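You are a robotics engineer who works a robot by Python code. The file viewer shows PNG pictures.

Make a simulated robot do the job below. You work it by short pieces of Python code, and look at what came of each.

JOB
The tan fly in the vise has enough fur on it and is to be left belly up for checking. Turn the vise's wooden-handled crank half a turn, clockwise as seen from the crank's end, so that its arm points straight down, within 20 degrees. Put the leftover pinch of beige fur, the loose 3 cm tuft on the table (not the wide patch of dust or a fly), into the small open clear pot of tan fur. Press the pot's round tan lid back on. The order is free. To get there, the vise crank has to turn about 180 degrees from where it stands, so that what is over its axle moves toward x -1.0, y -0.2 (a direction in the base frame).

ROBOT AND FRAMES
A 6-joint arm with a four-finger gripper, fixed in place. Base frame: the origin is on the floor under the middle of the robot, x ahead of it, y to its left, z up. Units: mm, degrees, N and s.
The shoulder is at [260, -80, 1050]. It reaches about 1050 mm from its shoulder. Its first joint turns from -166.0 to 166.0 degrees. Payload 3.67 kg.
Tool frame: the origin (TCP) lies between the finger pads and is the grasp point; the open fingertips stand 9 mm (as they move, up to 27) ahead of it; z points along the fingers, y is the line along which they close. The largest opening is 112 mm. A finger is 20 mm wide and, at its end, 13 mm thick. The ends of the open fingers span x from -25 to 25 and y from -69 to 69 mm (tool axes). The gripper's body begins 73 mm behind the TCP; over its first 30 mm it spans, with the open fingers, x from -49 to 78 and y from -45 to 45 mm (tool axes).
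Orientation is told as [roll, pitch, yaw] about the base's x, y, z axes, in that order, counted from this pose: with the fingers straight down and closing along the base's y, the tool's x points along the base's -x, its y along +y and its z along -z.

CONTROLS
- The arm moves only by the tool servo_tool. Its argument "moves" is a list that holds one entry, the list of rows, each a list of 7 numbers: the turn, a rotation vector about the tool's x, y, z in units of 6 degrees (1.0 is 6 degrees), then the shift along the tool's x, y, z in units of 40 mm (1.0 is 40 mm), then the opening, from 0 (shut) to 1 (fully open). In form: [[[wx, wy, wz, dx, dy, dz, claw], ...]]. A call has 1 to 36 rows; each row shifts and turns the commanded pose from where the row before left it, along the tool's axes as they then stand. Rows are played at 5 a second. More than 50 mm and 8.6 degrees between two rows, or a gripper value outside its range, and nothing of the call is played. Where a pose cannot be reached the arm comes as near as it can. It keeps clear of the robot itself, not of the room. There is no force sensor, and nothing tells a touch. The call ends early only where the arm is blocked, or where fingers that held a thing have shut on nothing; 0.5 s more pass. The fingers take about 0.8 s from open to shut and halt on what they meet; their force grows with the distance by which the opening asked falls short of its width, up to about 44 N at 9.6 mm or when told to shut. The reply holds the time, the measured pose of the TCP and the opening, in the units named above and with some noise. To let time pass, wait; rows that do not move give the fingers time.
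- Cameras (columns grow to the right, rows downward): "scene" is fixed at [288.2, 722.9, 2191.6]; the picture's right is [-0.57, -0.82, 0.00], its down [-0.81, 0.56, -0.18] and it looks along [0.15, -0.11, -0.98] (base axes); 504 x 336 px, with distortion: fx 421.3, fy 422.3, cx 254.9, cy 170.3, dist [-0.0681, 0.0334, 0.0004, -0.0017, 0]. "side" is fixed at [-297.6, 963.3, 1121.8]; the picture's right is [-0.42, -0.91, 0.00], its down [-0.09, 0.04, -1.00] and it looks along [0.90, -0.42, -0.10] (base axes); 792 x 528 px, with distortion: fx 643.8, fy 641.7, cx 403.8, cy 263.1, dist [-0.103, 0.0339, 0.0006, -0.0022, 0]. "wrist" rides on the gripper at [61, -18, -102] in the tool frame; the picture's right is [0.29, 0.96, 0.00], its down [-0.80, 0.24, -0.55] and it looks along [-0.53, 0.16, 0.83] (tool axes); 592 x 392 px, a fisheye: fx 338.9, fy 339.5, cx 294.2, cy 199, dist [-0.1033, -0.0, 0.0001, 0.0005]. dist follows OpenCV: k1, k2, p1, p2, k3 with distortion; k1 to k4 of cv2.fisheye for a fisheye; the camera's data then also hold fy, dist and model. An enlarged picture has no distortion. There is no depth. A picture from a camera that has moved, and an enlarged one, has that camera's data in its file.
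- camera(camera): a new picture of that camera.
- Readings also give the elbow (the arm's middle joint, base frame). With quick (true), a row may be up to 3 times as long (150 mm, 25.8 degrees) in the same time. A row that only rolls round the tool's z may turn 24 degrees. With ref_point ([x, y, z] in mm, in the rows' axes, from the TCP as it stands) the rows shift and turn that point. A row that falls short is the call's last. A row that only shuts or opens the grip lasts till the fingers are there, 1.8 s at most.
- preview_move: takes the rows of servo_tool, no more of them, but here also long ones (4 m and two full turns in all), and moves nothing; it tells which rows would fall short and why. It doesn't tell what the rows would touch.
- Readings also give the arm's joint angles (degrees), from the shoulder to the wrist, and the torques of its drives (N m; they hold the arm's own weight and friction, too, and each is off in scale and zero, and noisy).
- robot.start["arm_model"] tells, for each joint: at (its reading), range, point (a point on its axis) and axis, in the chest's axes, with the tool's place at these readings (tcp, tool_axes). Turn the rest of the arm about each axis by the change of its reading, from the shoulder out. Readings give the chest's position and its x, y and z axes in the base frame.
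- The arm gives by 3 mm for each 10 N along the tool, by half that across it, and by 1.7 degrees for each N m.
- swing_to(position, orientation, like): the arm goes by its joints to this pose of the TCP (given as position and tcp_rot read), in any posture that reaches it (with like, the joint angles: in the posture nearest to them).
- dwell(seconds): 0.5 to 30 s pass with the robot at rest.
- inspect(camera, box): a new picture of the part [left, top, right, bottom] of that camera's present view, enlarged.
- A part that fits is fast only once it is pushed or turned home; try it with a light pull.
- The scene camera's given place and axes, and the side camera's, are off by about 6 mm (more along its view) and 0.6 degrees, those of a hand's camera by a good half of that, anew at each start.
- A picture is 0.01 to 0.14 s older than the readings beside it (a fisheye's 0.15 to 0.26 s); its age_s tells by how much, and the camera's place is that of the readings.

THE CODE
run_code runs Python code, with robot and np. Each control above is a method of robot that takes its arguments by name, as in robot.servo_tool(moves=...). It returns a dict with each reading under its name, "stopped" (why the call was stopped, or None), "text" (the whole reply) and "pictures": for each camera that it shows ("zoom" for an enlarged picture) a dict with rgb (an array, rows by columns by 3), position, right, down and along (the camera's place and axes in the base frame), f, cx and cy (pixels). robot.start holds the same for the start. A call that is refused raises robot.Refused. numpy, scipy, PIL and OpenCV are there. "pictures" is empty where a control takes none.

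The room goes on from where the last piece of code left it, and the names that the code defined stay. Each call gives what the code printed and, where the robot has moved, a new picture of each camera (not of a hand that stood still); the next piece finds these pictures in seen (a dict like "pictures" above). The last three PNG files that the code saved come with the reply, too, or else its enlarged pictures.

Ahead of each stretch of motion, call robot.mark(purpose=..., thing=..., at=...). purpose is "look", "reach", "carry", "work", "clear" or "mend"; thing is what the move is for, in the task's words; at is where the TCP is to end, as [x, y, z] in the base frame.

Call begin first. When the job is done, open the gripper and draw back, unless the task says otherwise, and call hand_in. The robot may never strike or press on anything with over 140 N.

Request:
begin()

```text
The code runs in /workdir/runs/start0.
t: 0.0
position: [519.1, 269.3, 1234.4]
tcp_rot: [-0.1, 0.1, 0.0]
grip_width: 111.9
joint angles: [-62.7, 1.4, 0.0, 94.8, 0.0, 83.7, 62.7]
joint torques: [-1.63, -17.44, 0.62, -8.34, -1.29, 0.17, -0.02]
elbow: [280.6, -36.0, 1472.5]
chest position: [260.9, 0.6, 1048.3]
chest axes: [[1.0, 0.0, -0.0012], [0.0, 1.0, -0.0004], [0.0012, 0.0004, 1.0]]
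at 0 s; pictures: scene, wrist, side
```

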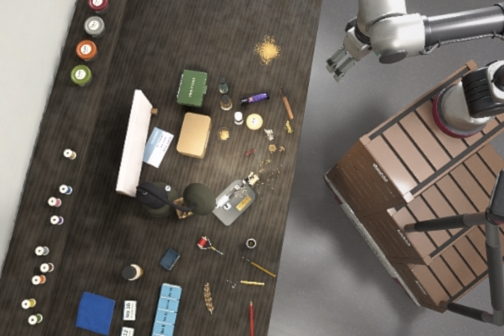

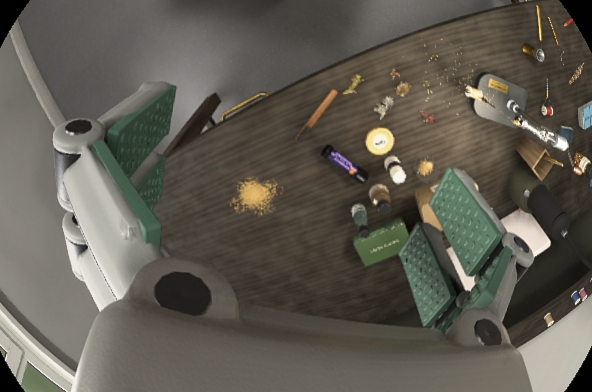

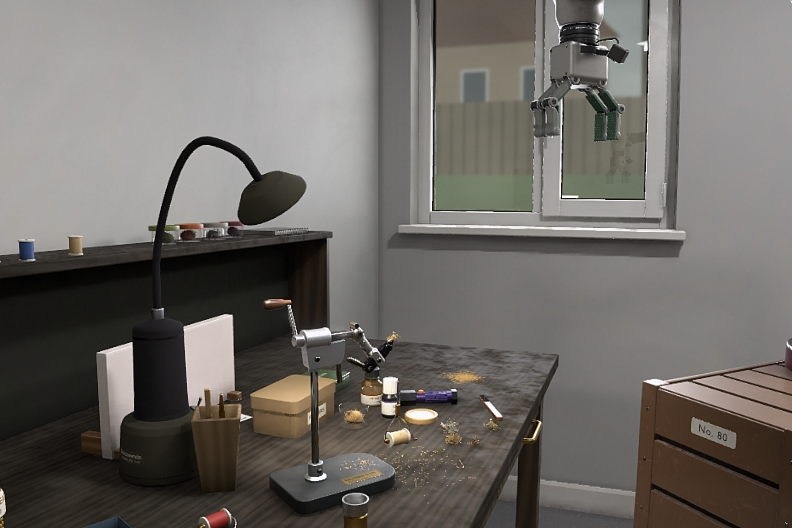

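```python
import json
s=robot.start
for k,v in s.items():
    if k!='pictures': print(k,v)
for k,p in s['pictures'].items():
    print(k,{a:b for a,b in p.items() if a!='rgb'})
a=robot.inspect(camera='side',box=[250,280,430,400])
b=robot.inspect(camera='side',box=[330,370,510,490])
c=robot.inspect(camera='scene',box=[180,80,330,230])
print(a['text'])
print({x:y for x,y in a['pictures']['zoom'].items() if x!='rgb'},a['pictures']['zoom']['rgb'].shape)
```

```text
stopped None
text t: 0.0
position: [519.1, 269.3, 1234.4]
tcp_rot: [-0.1, 0.1, 0.0]
grip_width: 111.9
joint angles: [-62.7, 1.4, 0.0, 94.8, 0.0, 83.7, 62.7]
joint torques: [-1.63, -17.44, 0.62, -8.34, -1.29, 0.17, -0.02]
elbow: [280.6, -36.0, 1472.5]
chest position: [260.9, 0.6, 1048.3]
chest axes: [[1.0, 0.0, -0.0012], [0.0, 1.0, -0.0004], [0.0012, 0.0004, 1.0]]
t 0.0
position [519.1, 269.3, 1234.4]
tcp_rot [-0.1, 0.1, 0.0]
grip_width 111.9
joint angles [-62.7, 1.4, 0.0, 94.8, 0.0, 83.7, 62.7]
joint torques [-1.63, -17.44, 0.62, -8.34, -1.29, 0.17, -0.02]
elbow [280.6, -36.0, 1472.5]
chest position [260.9, 0.6, 1048.3]
chest axes [[1.0, 0.0, -0.0012], [0.0, 1.0, -0.0004], [0.0012, 0.0004, 1.0]]
arm_model {'at': [-62.73, 1.43, 0.0, 94.83, 0.01, 83.72, 62.69], 'range': [[-164.0, 164.0], [-84.0, 118.0], [0.0, 0.0], [2.0, 147.0], [-164.0, 164.0], [-115.0, 115.0], [-172.0, 172.0]], 'point': [[-1.1, -80.3, -148.9], [-1.3, -80.4, 1.1], [0.0, -77.6, 128.2], [21.4, -35.6, 424.0], [78.2, 74.6, 450.8], [256.0, 268.9, 423.1], [256.1, 269.0, 353.1]], 'axis': [[0.0012, 0.0004, -1.0], [-0.8888, 0.4583, -0.0009], [0.0, 0.0, 0.0], [-0.8888, 0.4583, -0.0009], [0.4557, 0.8835, -0.1083], [-0.8888, 0.4583, -0.0008], [0.0013, 0.0007, -1.0]], 'slides': [False, False, False, False, False, False, False], 'tcp': [256.3, 269.1, 186.6], 'tool_axes':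 [[-1.0, -0.0006, -0.0013], [-0.0006, 1.0, 0.0007], [0.0013, 0.0007, -1.0]]}
scene {'position': array([ 288.2,  722.9, 2191.6]), 'right': array([-0.5728, -0.8197,  0.    ]), 'down': array([-0.8057,  0.563 , -0.1842]), 'along': array([ 0.151 , -0.1055, -0.9829]), 'f': 421.3, 'cx': 254.9, 'cy': 170.3, 'fy': 422.3, 'dist': array([-0.0681,  0.0334,  0.0004, -0.0017,  0.    ]), 'model': 'radial', 'age_s': 0.094}
wrist {'position': array([ 457.9,  251.5, 1336.8]), 'right': array([-0.2897,  0.9571,  0.    ]), 'down': array([0.7976, 0.2413, 0.5528]), 'along': array([ 0.5291,  0.1602, -0.8333]), 'f': 338.9, 'cx': 294.2, 'cy': 199.0, 'fy': 339.5, 'dist': array([-1.033e-01, -0.000e+00,  1.000e-04,  5.000e-04]), 'model': 'fisheye', 'age_s': 0.213}
side {'position': array([-297.6,  963.3, 1121.8]), 'right': array([-0.4211, -0.907 ,  0.    ]), 'down': array([-0.0894,  0.0415, -0.9951]), 'along': array([ 0.9026, -0.419 , -0.0986]), 'f': 643.8, 'cx': 403.8, 'cy': 263.1, 'fy': 641.7, 'dist': array([-0.103 ,  0.0339,  0.0006, -0.0022,  0.    ]), 'model': 'radial', 'age_s': 0.079}
4.31 times; it has an f, cx and cy of its own
{'position': array([-297.6,  963.3, 1121.8]), 'right': array([-0.4211, -0.907 ,  0.    ]), 'down': array([-0.0894,  0.0415, -0.9951]), 'along': array([ 0.9026, -0.419 , -0.0986]), 'f': 2773.8, 'cx': 673.1, 'cy': -73.2, 'age_s': 0.079} (524, 792, 3)
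at 0 s; pictures: 002_zoom.png, 003_zoom.png, 004_zoom.png
```

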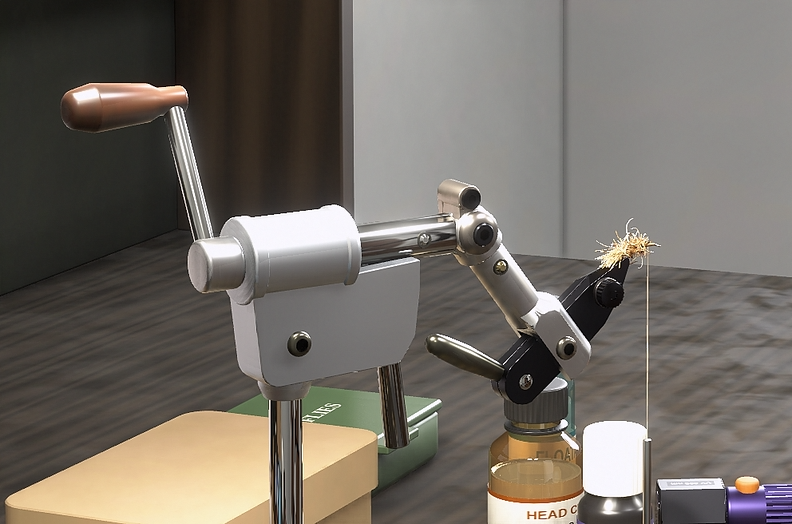

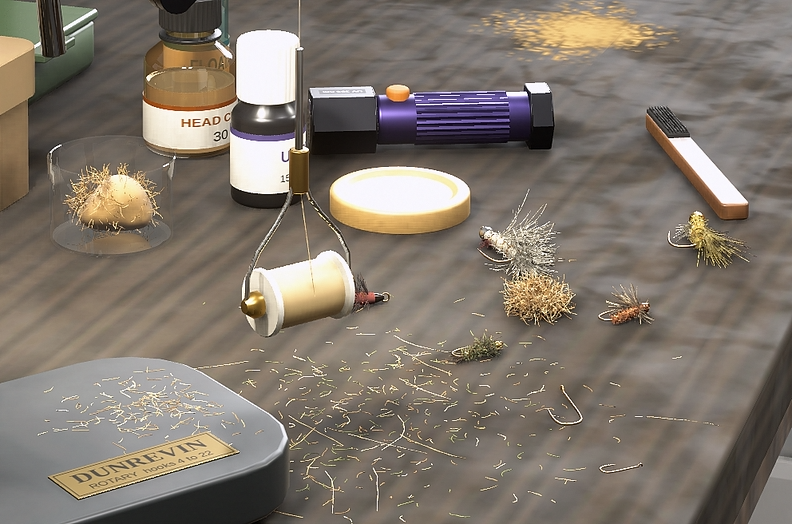

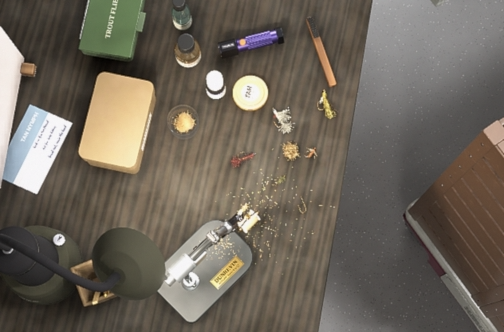

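```python
import cv2
from PIL import Image
from scipy.spatial.transform import Rotation as Rot
Z={}
def zoom(name,cam,box,scale=1):
    r=robot.inspect(camera=cam,box=box); p=r['pictures']['zoom']; Z[name]=p
    im=Image.fromarray(p['rgb'])
    if scale!=1: im=im.resize((int(im.width*scale),int(im.height*scale)),Image.LANCZOS)
    im.save(name+'.png'); print(name,p['rgb'].shape,p['f'],p['cx'],p['cy'])
    return p
def ray(p,u,v):
    if 'dist' in p:
        K=np.array([[p['f'],0,p['cx']],[0,p['fy'],p['cy']],[0,0,1.]])
        pt=np.array([[[u,v]]],float)
        if p['model']=='fisheye': x,y=cv2.fisheye.undistortPoints(pt,K,np.array(p['dist']))[0,0]
        else: x,y=cv2.undistortPoints(pt,K,np.array(p['dist']))[0,0]
    else: x=(u-p['cx'])/p['f']; y=(v-p['cy'])/p['f']
    d=x*np.array(p['right'])+y*np.array(p['down'])+np.array(p['along'])
    return np.array(p['position'],float),d/np.linalg.norm(d)
def proj(p,P):
    P=np.atleast_2d(np.array(P,float)); d=P-np.array(p['position'])
    c=np.stack([d@p['right'],d@p['down'],d@p['along']],1)
    if 'dist' in p:
        K=np.array([[p['f'],0,p['cx']],[0,p['fy'],p['cy']],[0,0,1.]])
        if p['model']=='fisheye': o=cv2.fisheye.projectPoints(c[None],np.zeros(3),np.zeros(3),K,np.array(p['dist']))[0][0]
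        else: o=cv2.projectPoints(c,np.zeros(3),np.zeros(3),K,np.array(p['dist']))[0][:,0]
        return o
    return np.stack([p['cx']+p['f']*c[:,0]/c[:,2],p['cy']+p['f']*c[:,1]/c[:,2]],1)
def tri(*obs):
    A=np.zeros((3,3));b=np.zeros(3);rs=[]
    for p,u,v in obs:
        o,d=ray(p,u,v);M=np.eye(3)-np.outer(d,d);A+=M;b+=M@o;rs.append((o,M))
    X=np.linalg.solve(A,b)
    return X.round(1),[round(float(np.linalg.norm(M@(X-o))),1) for o,M in rs]
def onz(p,u,v,z):
    o,d=ray(p,u,v);return (o+d*(z-o[2])/d[2]).round(1)
Z['sa']=a['pictures']['zoom'];Z['sb']=b['pictures']['zoom'];Z['tc']=c['pictures']['zoom']
zoom('t1','scene',[210,105,294,161],2)
zoom('t2','scene',[190,165,274,221],2)
zoom('w1','wrist',[330,70,480,190],1.5)
```

```text
t1 (332, 504, 3) 2494.1 268.7 386.4
t2 (332, 504, 3) 2497.8 387.9 31.1
w1 (592, 592, 3) 1003.8 -106.9 551.4
at 0 s; pictures: t1.png, t2.png, w1.png
```

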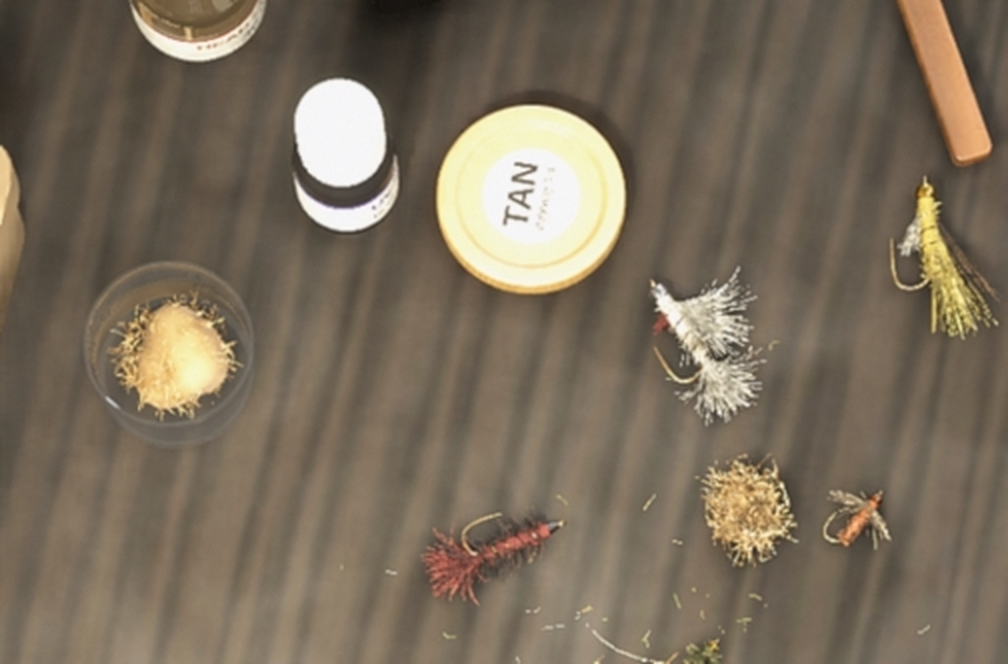

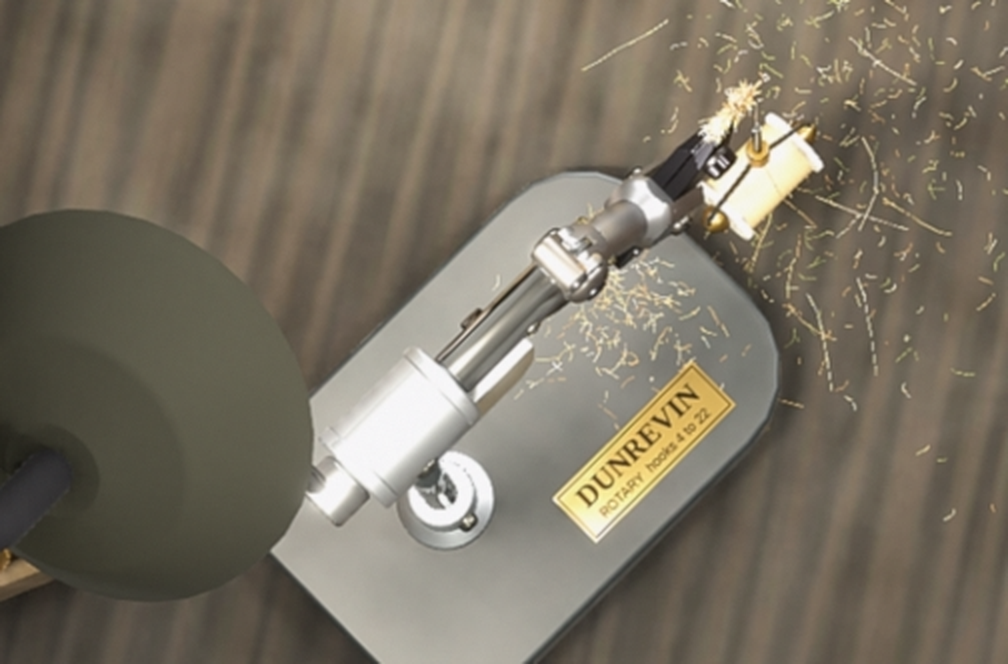

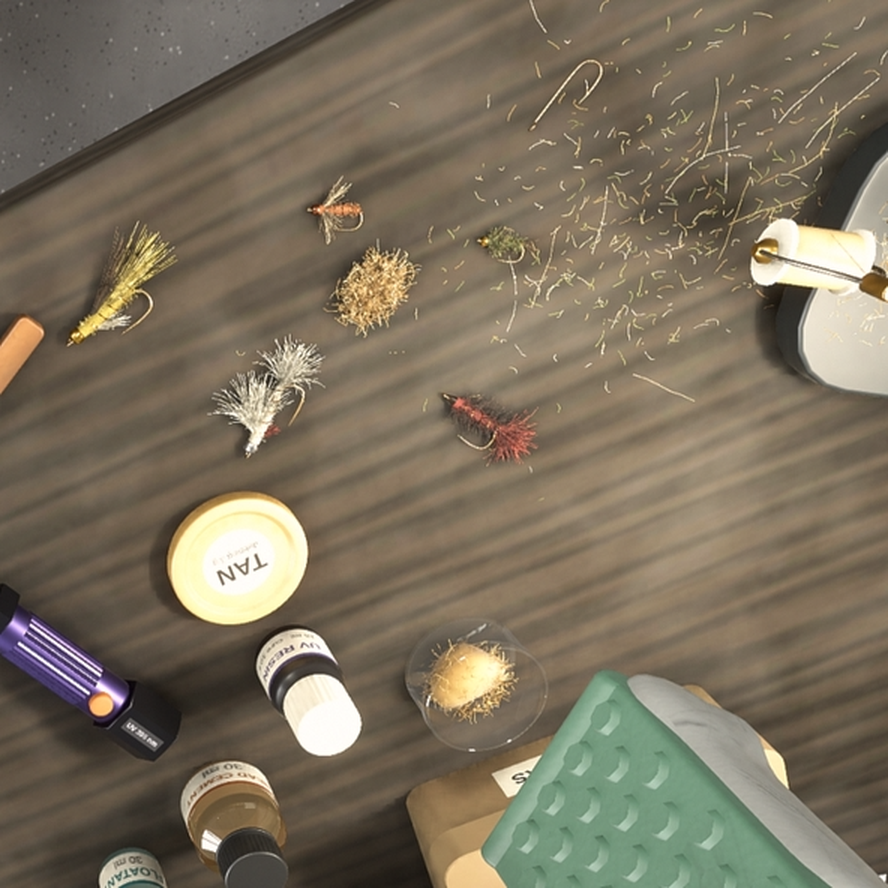

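```python
zoom('w2','wrist',[470,70,592,200],1.5)
zoom('s1','side',[250,285,382,373],1.3)
zoom('s2','side',[330,380,462,468],1.3)
t1,t2,w1,sa,sb=Z['t1'],Z['t2'],Z['w1'],Z['sa'],Z['sb']
print('lid',tri((t1,531/2,195/2),(w1,240/1.5,562/1.5),(sb,400,190)))
print('tuft',tri((t1,747/2,511/2),(w1,373/1.5,289/1.5),(sb,538,297)))
print('pot top',tri((t1,169/2,345/2),(w1,482/1.5,696/1.5),(sb,111,155)))
print('bottle top',tri((t1,339/2,120/2),(w1,330/1.5,729/1.5),(sb,267,36)))
print('red fly eye',tri((t1,562/2,524/2),(w1,442/1.5,395/1.5),(sb,387,297)))
print('orange fly eye',tri((t1,881/2,492/2),(w1,308/1.5,210/1.5),(sb,651,305)))
print('yellow fly eye',tri((t1,926/2,179/2),(w1,69/1.5,344/1.5),(sb,696,213)))
```

```text
w2 (592, 592, 3) 507.5 -300.6 487.5
s1 (524, 792, 3) 3781.9 914.6 -129.0
s2 (524, 792, 3) 3735.3 440.7 -682.5
lid (array([653.9, 480.1, 757.3]), [10.1, 3.7, 7.8])
tuft (array([539.1, 481.9, 753.5]), [9.4, 3.4, 7.1])
pot top (array([671.7, 595.9, 781. ]), [9.0, 2.1, 8.5])
bottle top (array([689.1, 522.4, 816.1]), [9.7, 3.0, 8.1])
red fly eye (array([567.9, 528.6, 750.7]), [9.3, 2.9, 7.4])
orange fly eye (array([521.1, 445.7, 751.4]), [9.5, 4.1, 6.6])
yellow fly eye (array([591.9, 379.8, 753.1]), [10.5, 4.1, 7.7])
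at 0 s; pictures: w2.png, s1.png, s2.png
```

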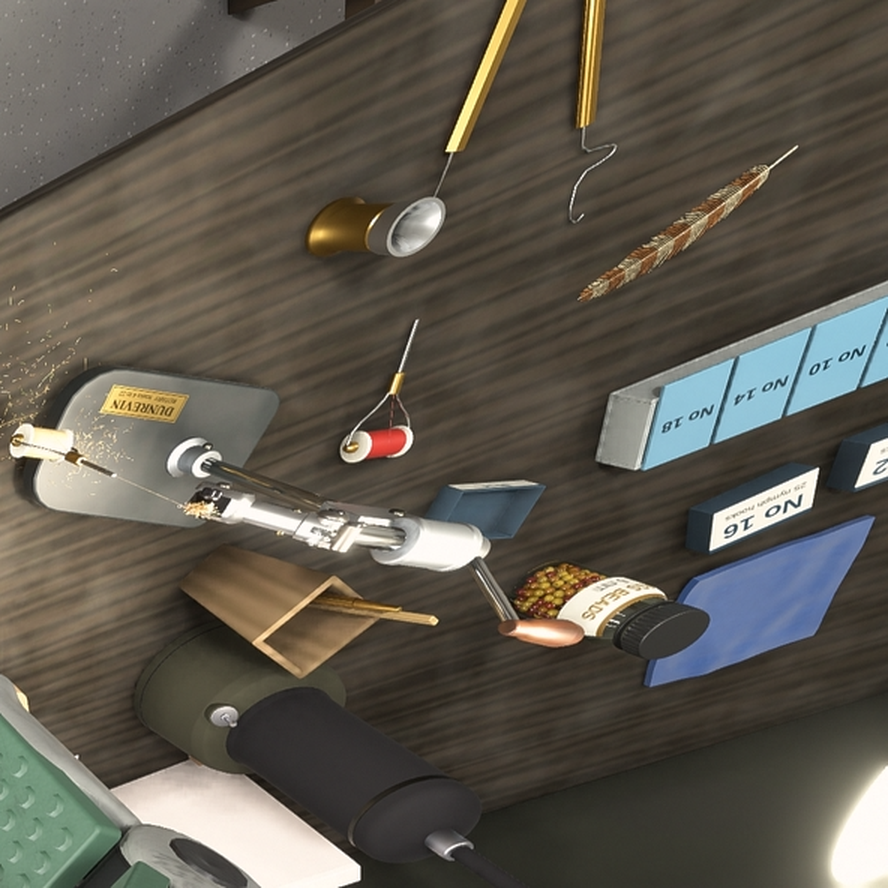

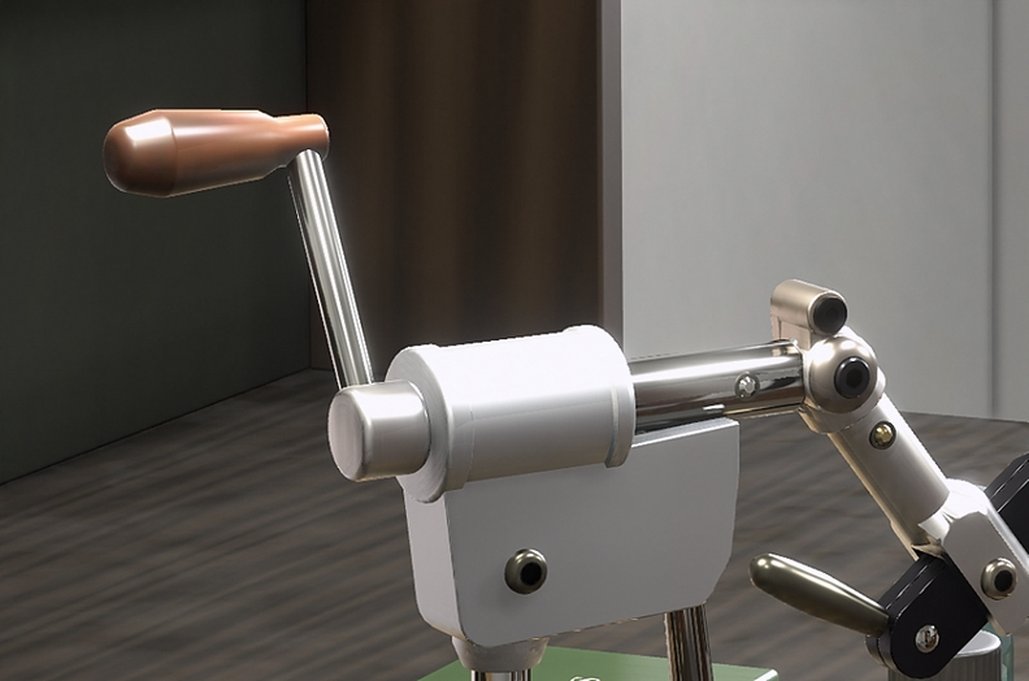

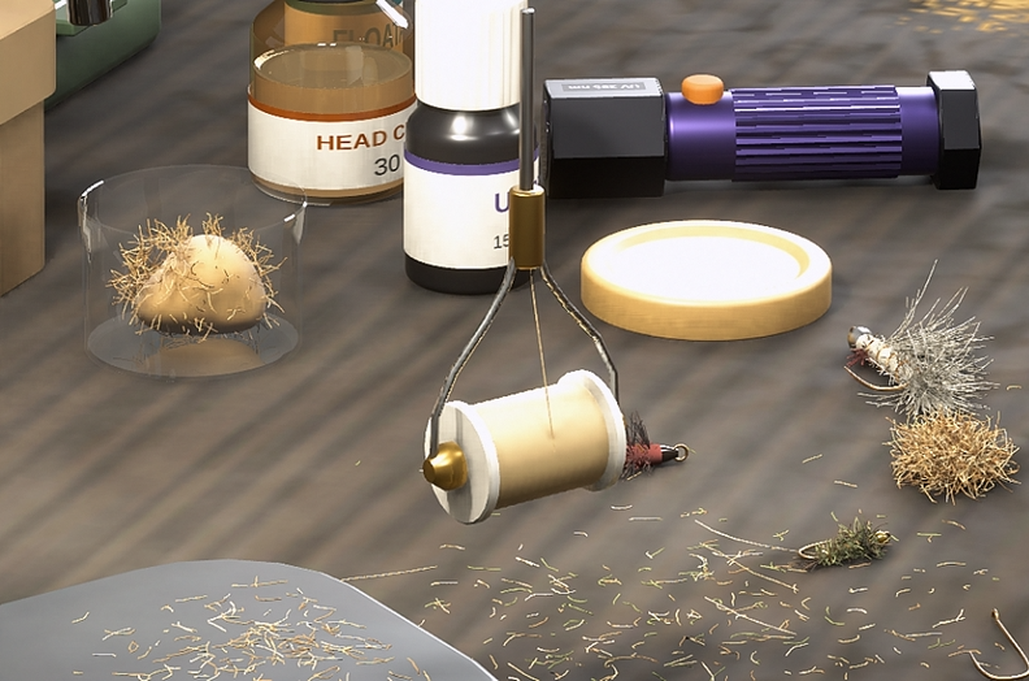

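```python
zoom('sg','side',[470,0,710,160],1.3)
zoom('tg','scene',[310,10,422,85],2)
zoom('sl','side',[100,120,460,500],1.3)
```

```text
sg (524, 792, 3) 1966.6 -194.2 841.0
tg (332, 504, 3) 1797.8 -230.3 696.3
sl (524, 792, 3) 858.6 566.6 196.5
at 0 s; pictures: sg.png, tg.png, sl.png
```

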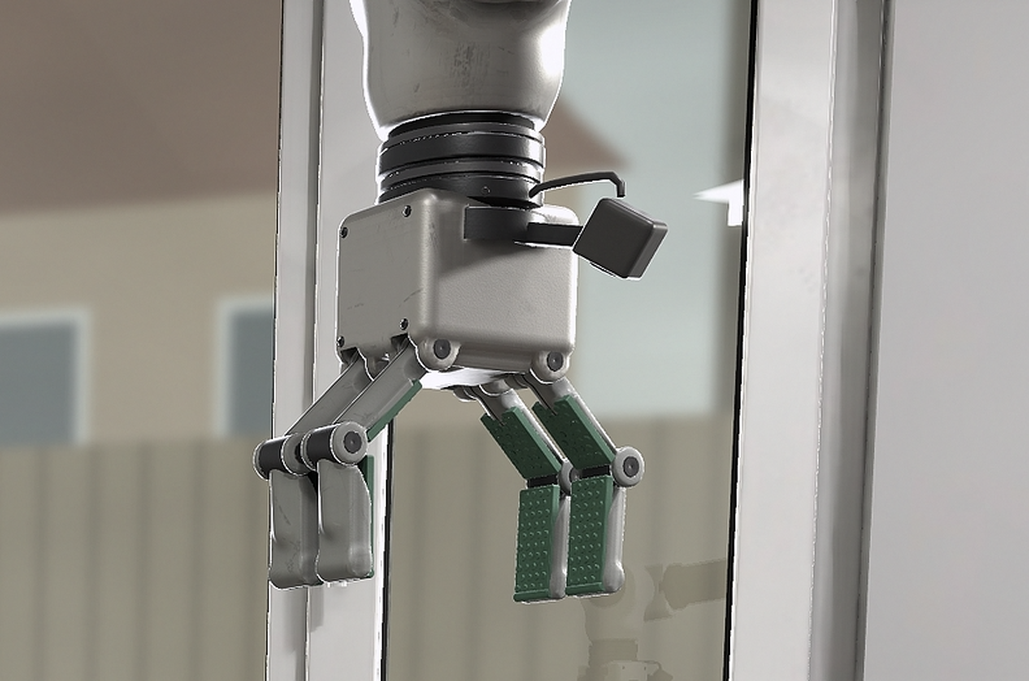

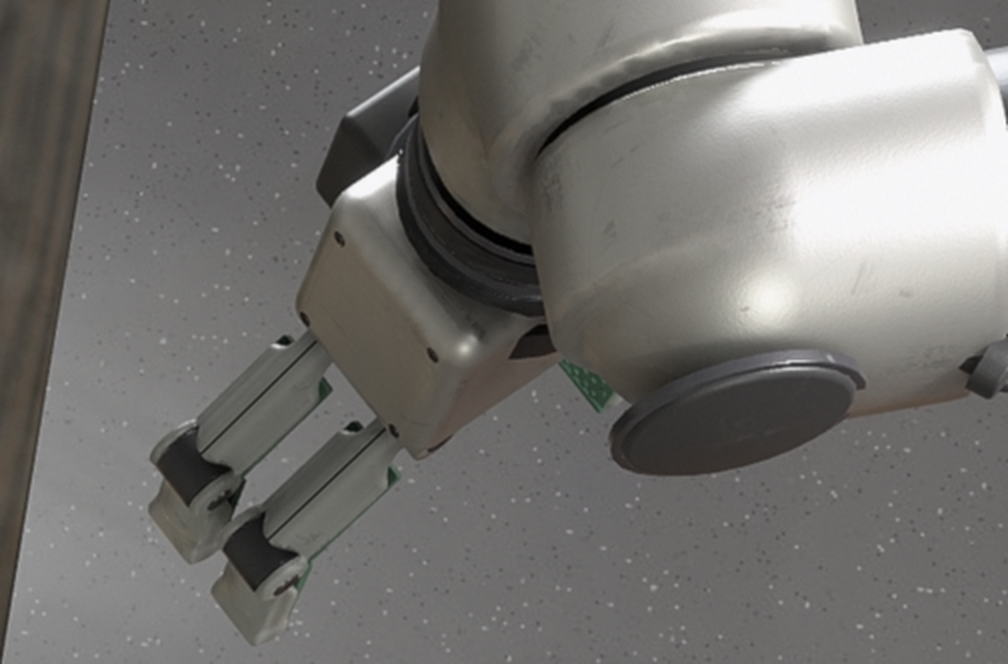

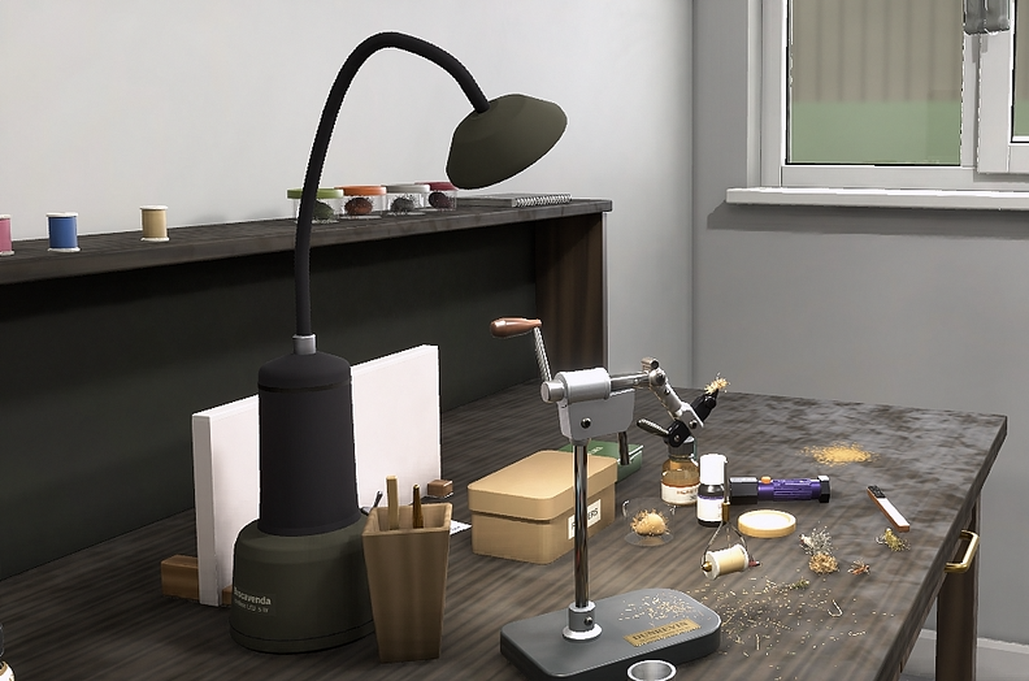

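```python
zoom('w3','wrist',[505,110,585,160],1.5)
zoom('w4','wrist',[30,70,230,260],1.5)
zoom('w5','wrist',[380,150,560,350],1.5)
```

```text
w3 (592, 592, 3) 820.0 -629.2 540.3
w4 (592, 592, 3) 546.4 697.5 393.6
w5 (592, 592, 3) 533.2 -140.5 144.7
at 0 s; pictures: w3.png, w4.png, w5.png
```

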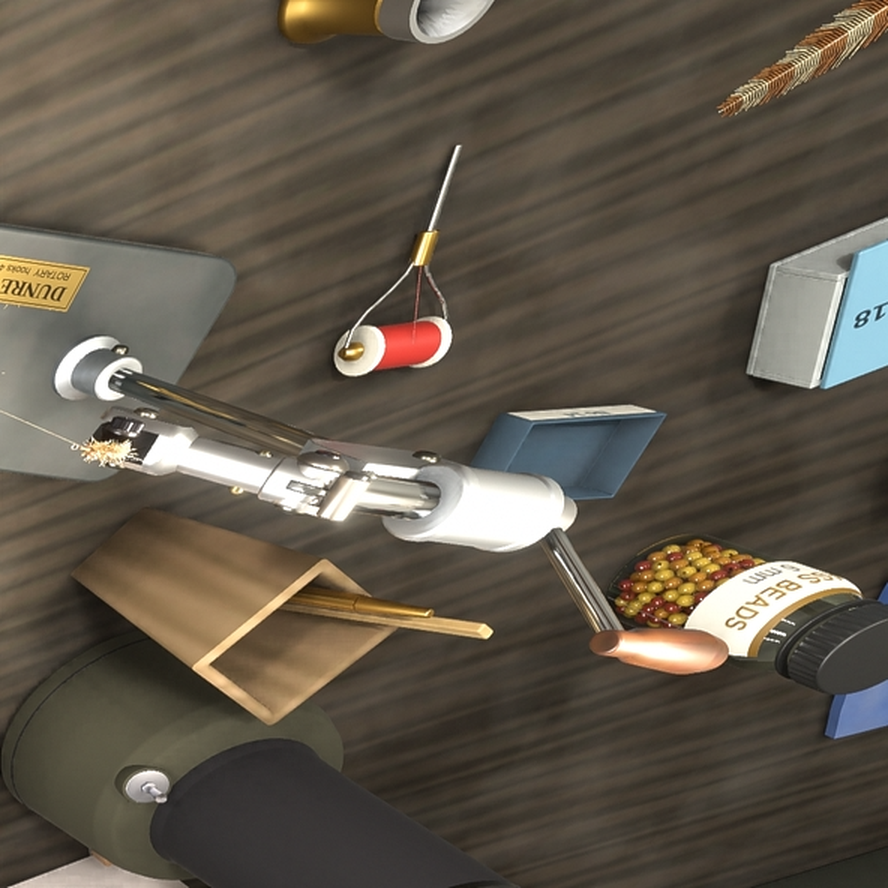

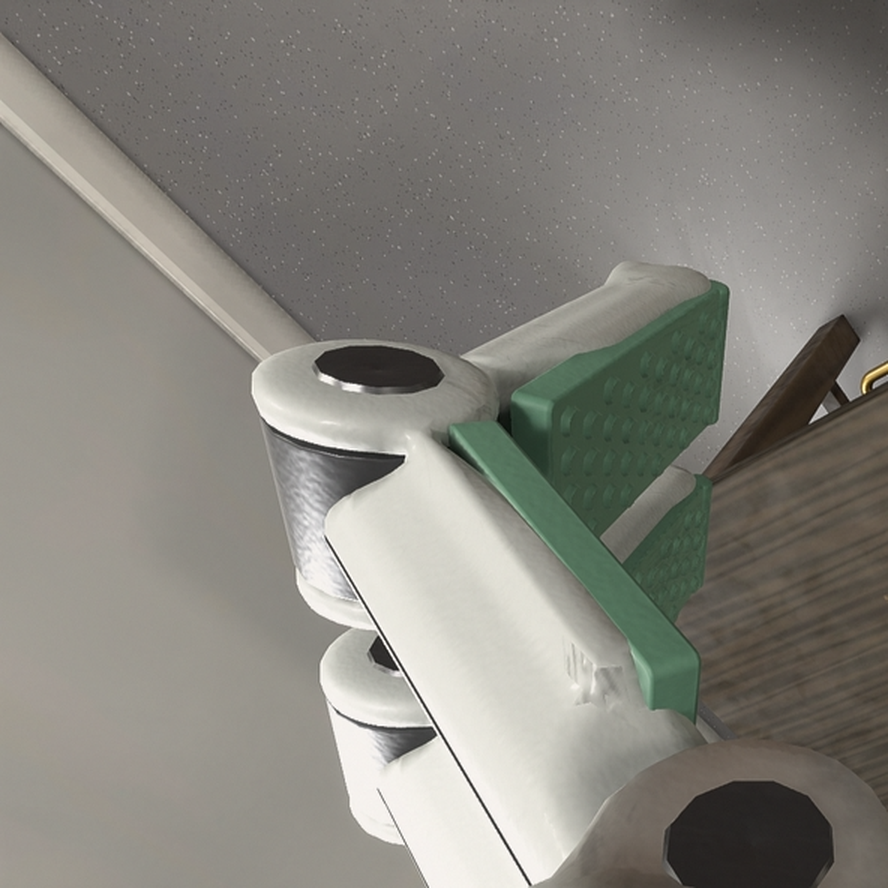

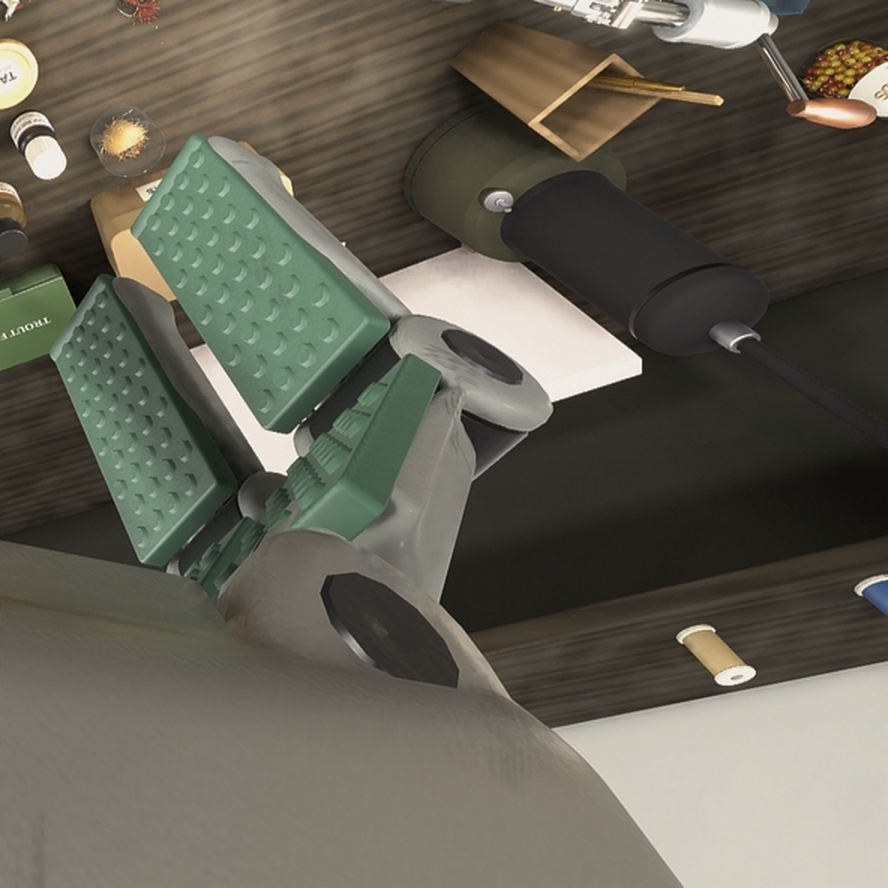

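```python
from scipy.optimize import least_squares
SC={'sa':1,'sb':1,'tc':1,'t1':2,'t2':2,'w1':1.5,'w2':1.5,'s1':1.3,'s2':1.3,'sg':1.3,'tg':2,'sl':1.3,'w3':1.5,'w4':1.5,'w5':1.5}
def zoom(name,cam,box,scale=1):
    r=robot.inspect(camera=cam,box=box); p=r['pictures']['zoom']; Z[name]=p; SC[name]=scale
    im=Image.fromarray(p['rgb'])
    if scale!=1: im=im.resize((int(im.width*scale),int(im.height*scale)),Image.LANCZOS)
    im.save(name+'.png'); return p
CAL={'t':np.zeros(6),'s':np.zeros(6),'w':np.zeros(6)}
def cam(n,cal=None):
    p=dict(Z[n]); c=(cal or CAL)[n[0]]
    R=np.stack([p['right'],p['down'],p['along']],1)
    p['position']=np.array(p['position'])+R@c[:3]
    R=R@Rot.from_rotvec(np.radians(c[3:])).as_matrix()
    p['right'],p['down'],p['along']=R.T; return p
def uv(n,u,v): return (u+.5)/SC[n]-.5,(v+.5)/SC[n]-.5
def T(*obs): return tri(*[(cam(n),*uv(n,u,v)) for n,u,v in obs])
def OZ(n,u,v,z): return onz(cam(n),*uv(n,u,v),z)
R0=np.diag([-1.,1,-1])
def Rof(rpy): return Rot.from_euler('xyz',rpy,degrees=True).as_matrix()@R0
OBS={
'red':[('t1',562,524),('w1',442,395),('s2',683,452)],
'orange':[('t1',881,492),('w1',308,210),('sb',651,305)],
'yellow':[('t1',926,179),('w1',69,344),('sb',697,212)],
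'lid':[('t1',531,194),('w1',240,561),('s2',706,263)],
'bottle':[('t1',339,121),('w1',330,729),('sb',267,37)],
'lTL':[('t2',553,499),('sb',48,476),('w2',178,424),('w3',67,313)],
'lTR':[('t2',692,361),('sb',207,432),('w2',100,411)],
'lBR':[('t2',735,404),('sb',240,451),('w2',113,385)],
'lBL':[('t2',597,543),('sb',78,499),('w2',189,399),('w3',89,268)],
'hookeye':[('t2',760,84),('sa',655,246),('w3',74,446)],
'btn':[('tc',243,44),('s2',703,82),('w1',101,705)],
'sc1':[('sg',343,232),('tg',339,239)],'sc2':[('sg',407,211),('tg',432,354)],'sc3':[('sg',341,342),('tg',305,318)],'sc4':[('sg',404,324),('tg',393,431)],
'spool':[('sl',153,207),('w5',735,676)],
'stick':[('sl',392,478),('w3',485,631)],
'lampsw':[('tc',57,238),('sl',380,493),('w3',161,798)],
}
P0=np.array(s['position']);Rs=Rof([-0.04,0.03,0.0])
TOOLOBS=[(P0,Rs,n,u,v,q) for n,u,v,q in [('w4',727,285,(25,-56,9)),('w4',717,421,(5,-56,9)),('w4',710,480,(-5,-56,9)),('w4',702,584,(-25,-56,9)),
('w5',195,134,(25,56,9)),('w5',131,231,(5,56,9)),('w5',103,276,(-5,56,9)),('w5',50,355,(-25,56,9)),
('sg',601,592,(25,-56,9)),('sg',566,595,(5,-56,9)),('sg',549,599,(-5,-56,9)),('sg',514,602,(-25,-56,9))]]
for P,R,n,u,v,q in TOOLOBS:
    o,d=ray(cam(n),*uv(n,u,v));o=R.T@(o-P);d=R.T@d
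    print(n,q,(o+d*(q[1]-o[1])/d[1]).round(1))
def BA(verbose=True):
    names=list(OBS); X0=np.array([T(*OBS[k])[0] for k in names])
    def unpack(x): return {'t':x[:6],'s':x[6:12],'w':x[12:18]},x[18:].reshape(-1,3)
    def res(x):
        cal,X=unpack(x); C={}
        r=[cal['t']/[4,4,7,.4,.4,.4],cal['s']/[4,4,7,.4,.4,.4],cal['w']/[2.2,2.2,3.5,.22,.22,.22]]
        def e(n,u,v,Q,base):
            if n not in C: C[n]=cam(n,cal)
            p=C[n]; dist=np.linalg.norm(Q-p['position']); o,d=ray(p,*uv(n,u,v))
            return np.cross(d,Q-o)/(base+dist*0.0004)
        for k,Q in zip(names,X):
            for n,u,v in OBS[k]: r.append(e(n,u,v,Q,.2))
        for P,R,n,u,v,q in TOOLOBS: r.append(e(n,u,v,P+R@np.array(q,float),.8))
        return np.concatenate(r)
    o=least_squares(res,np.r_[CAL['t'],CAL['s'],CAL['w'],X0.ravel()],loss='soft_l1',f_scale=1.5,x_scale='jac')
    cal,X=unpack(o.x);CAL.update(cal)
    sd=np.sqrt(np.diag(np.linalg.inv(o.jac.T@o.jac)))[18:].reshape(-1,3)
    for k in CAL: print(k,CAL[k].round(2))
    if verbose:
        for k,Q,e in zip(names,X,sd): print(k,Q.round(1),T(*OBS[k])[1],e.round(1))
BA()
```

```text
w4 (25, -56, 9) [ 17.7 -56.   28.8]
w4 (5, -56, 9) [ -5.7 -56.   29.6]
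w4 (-5, -56, 9) [-16.7 -56.   28.4]
w4 (-25, -56, 9) [-39.7 -56.   28.8]
w5 (25, 56, 9) [25.6 56.   3.6]
w5 (5, 56, 9) [ 7.2 56.   3.7]
w5 (-5, 56, 9) [-2.1 56.   3.3]
w5 (-25, 56, 9) [-21.   56.    3.6]
sg (25, -56, 9) [ 15.6 -56.   13.4]
sg (5, -56, 9) [ -4.2 -56.   12.9]
sg (-5, -56, 9) [-14.1 -56.   13.7]
sg (-25, -56, 9) [-35.  -56.   13.1]
t [-1.63  0.59  4.73 -0.2  -0.13  0.07]
s [-0.11 -0.47  3.1   0.1   0.47 -0.43]
w [-4.65 -1.35 -3.65 -0.06  0.09 -0.14]
red [564.9 526.8 752.7] [0.3, 0.3, 0.2] [1.6 1.9 2.6]
orange [518.  444.4 753.6] [0.5, 0.4, 0.8] [1.5 1.6 2.5]
yellow [588.4 378.2 756.1] [0.1, 0.3, 0.2] [1.5 1.5 2.5]
lid [650.2 478.4 759.5] [0.7, 0.7, 0.2] [1.7 1.8 2.6]
bottle [685.7 520.7 817.6] [0.3, 0.2, 0.5] [1.7 1.8 2.4]
lTL [438.1 702.7 770.9] [1.0, 0.9, 1.6, 0.5] [1.8 2.5 2.7]
lTR [447.3 647.3 770. ] [0.4, 0.4, 0.5] [1.7 2.3 2.6]
lBR [430.3 644.1 770.4] [0.2, 0.1, 0.2] [1.7 2.2 2.6]
lBL [421.1 699.4 770. ] [0.9, 0.5, 1.7, 0.6] [1.8 2.5 2.6]
hookeye [477.1 601.  938.3] [0.4, 0.6, 0.8] [1.3 1.9 1.9]
btn [721.  443.6 777. ] [1.8, 0.4, 1.7] [1.9 1.7 2.6]
sc1 [ 539.   310.9 1363.5] [0.2, 0.2] [1.5 1.3 1.1]
sc2 [ 501.5  310.6 1363.5] [0.0, 0.0] [1.5 1.4 1.1]
sc3 [ 539.2  310.2 1321.4] [0.1, 0.1] [1.5 1.3 1. ]
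sc4 [ 501.2  310.6 1321.6] [0.1, 0.1] [1.5 1.3 1. ]
spool [ 795.8 1005.4 1066. ] [0.1, 0.1] [2.5 3.9 2.4]
stick [492.3 853.  890.8] [0.0, 0.0] [1.9 3.  2.4]
lampsw [609.  846.7 845.1] [2.2, 1.7, 1.0] [2.  3.1 2.6]
at 0 s; pictures: none, as the robot has not moved
```

```python
print('tuft',T(('t1',747,511),('w1',373,289),('s2',952,455)))
print('pot top',T(('t1',169,345),('w1',482,696),('s2',192,200)))
print('pot bottom',T(('t1',175,367),('w1',463,673),('s2',190,345)))
print('handle root',T(('s1',318,135),('w3',603,643)))
print('handle end',T(('s1',113,160),('w3',722,652)))
print('axle end',T(('s1',345,435),('t2',322,511)))
print('housing front',T(('t2',447,384),('w3',415,501)))
print('hood',T(('sl',507,142),('t2',115,405)))
print('hood neck',T(('sl',483,108),('t2',50,475)))
zt=751
for k,(n,u,v,z) in {'lidL':('t1',436,198,760),'lidR':('t1',626,198,760),'potL':('t1',84,345,785),'potR':('t1',254,345,785),
 'white1':('t1',652,280,754),'white2':('t1',712,424,754),'white3':('t1',765,385,754),'white4':('t1',742,268,754),'whitehook':('t1',655,348,752),
 'or1':('t1',824,530,753),'or2':('t1',830,492,753),'red':('t1',425,560,753),'green':('t1',705,652,753),
 'tuftN':('t1',745,457,757),'tuftS':('t1',745,565,757),'tuftW':('t1',702,505,757),'tuftE':('t1',795,515,757),
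 'box1':('tc',155,80,800),'box2':('tc',138,174,800),'box3':('tc',78,160,810),
 'torchA':('tc',222,57,760),'torchB':('tc',284,42,760),'cement':('tc',187,50,790),'brush':('t1',970,165,755),
 'edge1':('tc',374,0,751),'edge2':('tc',322,330,751),'bobbin':('t2',762,178,820),
 'base1':('t2',560,170,770),'base2':('t2',780,380,770),'base3':('tc',190,322,770),
 }.items(): print(k,OZ(n,u,v,z))
print('box corner top',T(('sl',549,499),('tc',136,171)))
Z['t0']=s['pictures']['scene'];Z['s0']=s['pictures']['side'];Z['w0']=s['pictures']['wrist'];SC.update(t0=1,s0=1,w0=1)
print('stacker top',T(('t0',251,243),('w2',416,226),('sl',652,670)))
print('cup corner',T(('w3',325,560),('sl',452,503)))
print('lamp top',T(('w5',738,338),('sl',304,342)))
# finger joints
for n,u,v in [('sg',440,349),('sg',554,361),('sg',350,441),('sg',629,465),('sg',600,593)]:
    o,d=ray(cam(n),*uv(n,u,v));o=Rs.T@(o-P0);d=Rs.T@d
    print((o+d*(28-o[0])/d[0]).round(1))
```

```text
tuft (array([536.2, 480.4, 755.1]), [0.2, 0.1, 0.1])
pot top (array([668.5, 593.9, 782.9]), [0.4, 1.3, 1.3])
pot bottom (array([670.3, 595.1, 752.4]), [1.4, 2.3, 1.5])
handle root (array([476.5, 751.6, 994.7]), [0.5, 0.5])
handle end (array([467.8, 787.5, 995. ]), [0.5, 0.5])
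axle end (array([449.7, 754.2, 951.4]), [1.1, 1.1])
housing front (array([458.3, 710. , 949.2]), [0.3, 0.3])
hood (array([ 471.4,  773.6, 1124. ]), [1.0, 1.0])
hood neck (array([ 463.1,  791.7, 1146.6]), [0.9, 0.9])
lidL [666.2 501.7 760. ]
lidR [633.7 455.5 760. ]
potL [681.8 614.6 785. ]
potR [653.5 574.2 785. ]
white1 [610.  462.6 754. ]
white2 [563.8 473.5 754. ]
white3 [564.5 453.8 754. ]
white4 [597.7 438.6 754. ]
whitehook [592.9 473.6 752. ]
or1 [518.8 464.9 753. ]
or2 [527.1 456.8 753. ]
red [578.9 566.5 753. ]
green [509.  514.9 753. ]
tuftN [549.5 471.9 757. ]
tuftS [522.9 490.8 757. ]
tuftW [544.9 490.7 757. ]
tuftE [526.7 470.  757. ]
box1 [741.4 594.9 800. ]
box2 [632.4 699.5 800. ]
box3 [700.3 762.2 810. ]
torchA [724.6 481.5 760. ]
torchB [688.  385.3 760. ]
cement [756.6 525.2 790. ]
brush [584.4 364.6 755. ]
edge1 [664.8 221.  751. ]
edge2 [279.6 603.4 751. ]
bobbin [472.9 604.7 820. ]
base1 [514.8 646.5 770. ]
base2 [428.9 629.5 770. ]
base3 [404.1 761.6 770. ]
box corner top (array([634.7, 700.4, 813.9]), [0.8, 0.8])
stacker top (array([310.2, 728.8, 807.4]), [0.9, 1.2, 0.7])
cup corner (array([491.6, 808.2, 862.7]), [6.0, 6.0])
lamp top (array([604.7, 899.7, 971.5]), [0.1, 0.1])
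[ 28.   31.9 -77. ]
[ 28.  -24.3 -77.4]
[ 28.   73.  -39.8]
[ 28.  -64.8 -40.5]
[ 28.  -52.3  10.2]
at 0 s; pictures: none, as the robot has not moved
```

```python
from scipy.spatial.transform import Slerp
from scipy.special import comb
CMD={'p':P0.copy(),'R':Rs.copy(),'g':112.}
def tip(w): return 9+np.sqrt(55**2-(w/2-15)**2)-36.7
def rows_of(poses):
    p,R=CMD['p'],CMD['R'];rows=[]
    for q,Q,g in poses:
        rows.append([*(Rot.from_matrix(R.T@Q).as_rotvec(degrees=True)/6),*(R.T@(q-p)/40),float(np.clip(g/112,0,1))]);p,R=q,Q
    return [[float(x) for x in r] for r in rows]
def ease(n):
    t=np.arange(1,n+1)/n; return (1-np.cos(np.pi*t))/2
def path(ctrl,R1=None,g1=None,step=35,rstep=7,start=None,gspan=(0,1),rspan=(0,1),nmin=2):
    p,R,g=start or (CMD['p'],CMD['R'],CMD['g'])
    R1=R if R1 is None else R1; g1=g if g1 is None else g1
    C=np.array([p]+[np.array(c,float) for c in ctrl]);k=len(C)-1
    t=np.linspace(0,1,400);B=sum(comb(k,i)*(t**i*(1-t)**(k-i))[:,None]*C[i] for i in range(k+1))
    L=np.r_[0,np.cumsum(np.linalg.norm(np.diff(B,axis=0),axis=1))]+t*1e-6
    ang=np.degrees(Rot.from_matrix(R.T@R1).magnitude())/(rspan[1]-rspan[0])
    n=max(nmin,int(np.ceil(np.pi/2*max(L[-1]/step,ang/rstep))))
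    sl=Slerp([0,1],Rot.from_matrix([R,R1]));out=[]
    f=lambda e,sp: float(np.clip((e-sp[0])/(sp[1]-sp[0]),0,1))
    for e in ease(n):
        out.append((np.array([np.interp(e*L[-1],L,B[:,i]) for i in range(3)]),sl(f(e,rspan)).as_matrix(),g+(g1-g)*f(e,gspan)))
    return out
def play(poses):
    global last
    last=robot.servo_tool(moves=[rows_of(poses)])
    CMD['p'],CMD['R'],CMD['g']=poses[-1]
    print(last['text']);print('stopped',last['stopped'],'cmd',CMD['p'].round(1),'err',(np.array(last['position'])-CMD['p']).round(1))
    return last
def prev(poses): print(len(poses),robot.preview_move(moves=[rows_of(poses)])['text'])
goal=[539,495,835]
ps=path([[539,495,1050],goal],Rof([0,0,70]),38,step=45,rspan=(0,.9),gspan=(.1,.8))
prev(ps)
robot.mark(purpose='reach',thing='leftover pinch of beige fur',at=[539,495,780])
play(ps);
```

```text
18 every row is in reach
t: 4.8
position: [536.9, 496.0, 835.6]
tcp_rot: [-0.1, 0.3, 70.1]
grip_width: 37.5
joint angles: [-70.6, 47.0, 0.0, 87.4, -0.2, 45.8, 0.7]
joint torques: [-1.23, -37.59, 0.48, -6.57, -1.03, 0.16, -0.07]
elbow: [374.3, 239.5, 1310.0]
joints allow a turn about the tool's z of: [170.0, -170.0]
chest position: [261.8, 2.4, 1048.9]
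chest axes: [[1.0, 0.0, -0.0013], [0.0, 1.0, -0.0014], [0.0013, 0.0014, 1.0]]
stopped None cmd [539. 495. 835.] err [-2.1  1.   0.6]
at 5 s; pictures: scene, wrist, side
```

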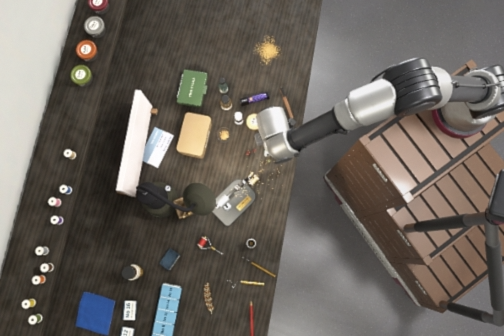

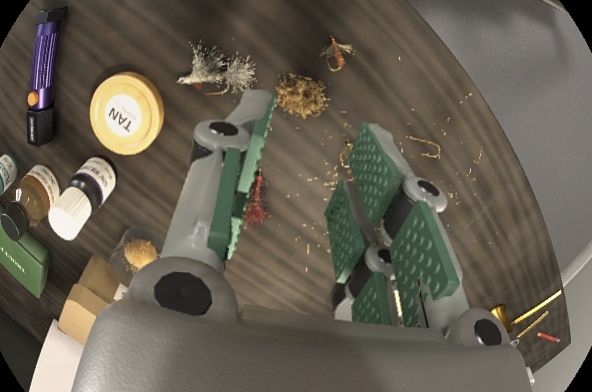

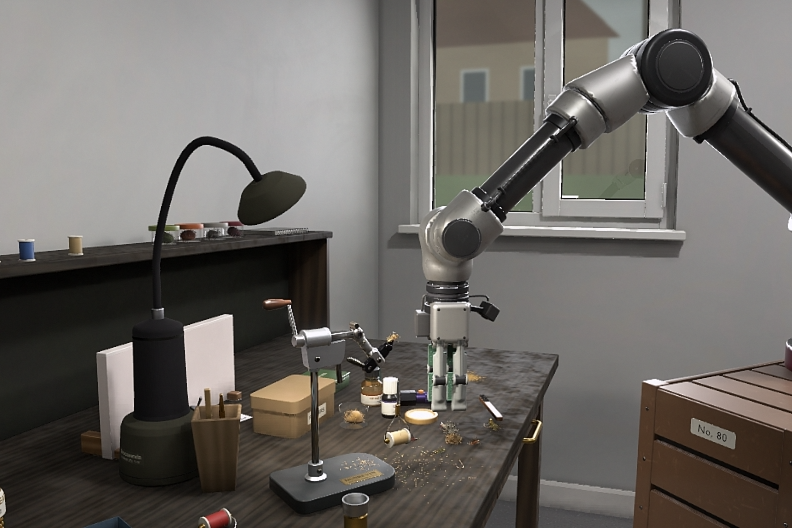

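```python
zoom('w6','wrist',[220,20,390,190],1.6)
zoom('w7','wrist',[70,30,260,170],1.6)
zoom('s3','side',[385,370,517,458],1.3)
r=robot.camera(camera='wrist');print(r['text']);print({a:b for a,b in r['pictures']['wrist'].items() if a!='rgb'})
print({a:b for a,b in Z['w6'].items() if a!='rgb'})
print({a:b for a,b in seen['wrist'].items() if a!='rgb'})
```

```text
taken
{'position': array([533.4, 432.6, 940.7]), 'right': array([-9.984e-01,  5.520e-02, -1.000e-04]), 'down': array([0.0462, 0.8355, 0.5476]), 'along': array([ 0.0303,  0.5468, -0.8367]), 'f': 338.9, 'cx': 294.2, 'cy': 199.0, 'fy': 339.5, 'dist': array([-1.033e-01, -0.000e+00,  1.000e-04,  5.000e-04]), 'model': 'fisheye', 'age_s': 0.221}
{'position': array([533.4, 432.6, 940.7]), 'right': array([-9.984e-01,  5.520e-02, -1.000e-04]), 'down': array([0.0462, 0.8355, 0.5476]), 'along': array([ 0.0303,  0.5468, -0.8367]), 'f': 975.0, 'cx': 256.2, 'cy': 617.5, 'age_s': 0.221}
{'position': array([533.4, 432.6, 940.7]), 'right': array([-9.984e-01,  5.520e-02, -1.000e-04]), 'down': array([0.0462, 0.8355, 0.5476]), 'along': array([ 0.0303,  0.5468, -0.8367]), 'f': 338.9, 'cx': 294.2, 'cy': 199.0, 'fy': 339.5, 'dist': array([-1.033e-01, -0.000e+00,  1.000e-04,  5.000e-04]), 'model': 'fisheye', 'age_s': 0.221}
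at 5 s; pictures: w6.png, w7.png, s3.png
```

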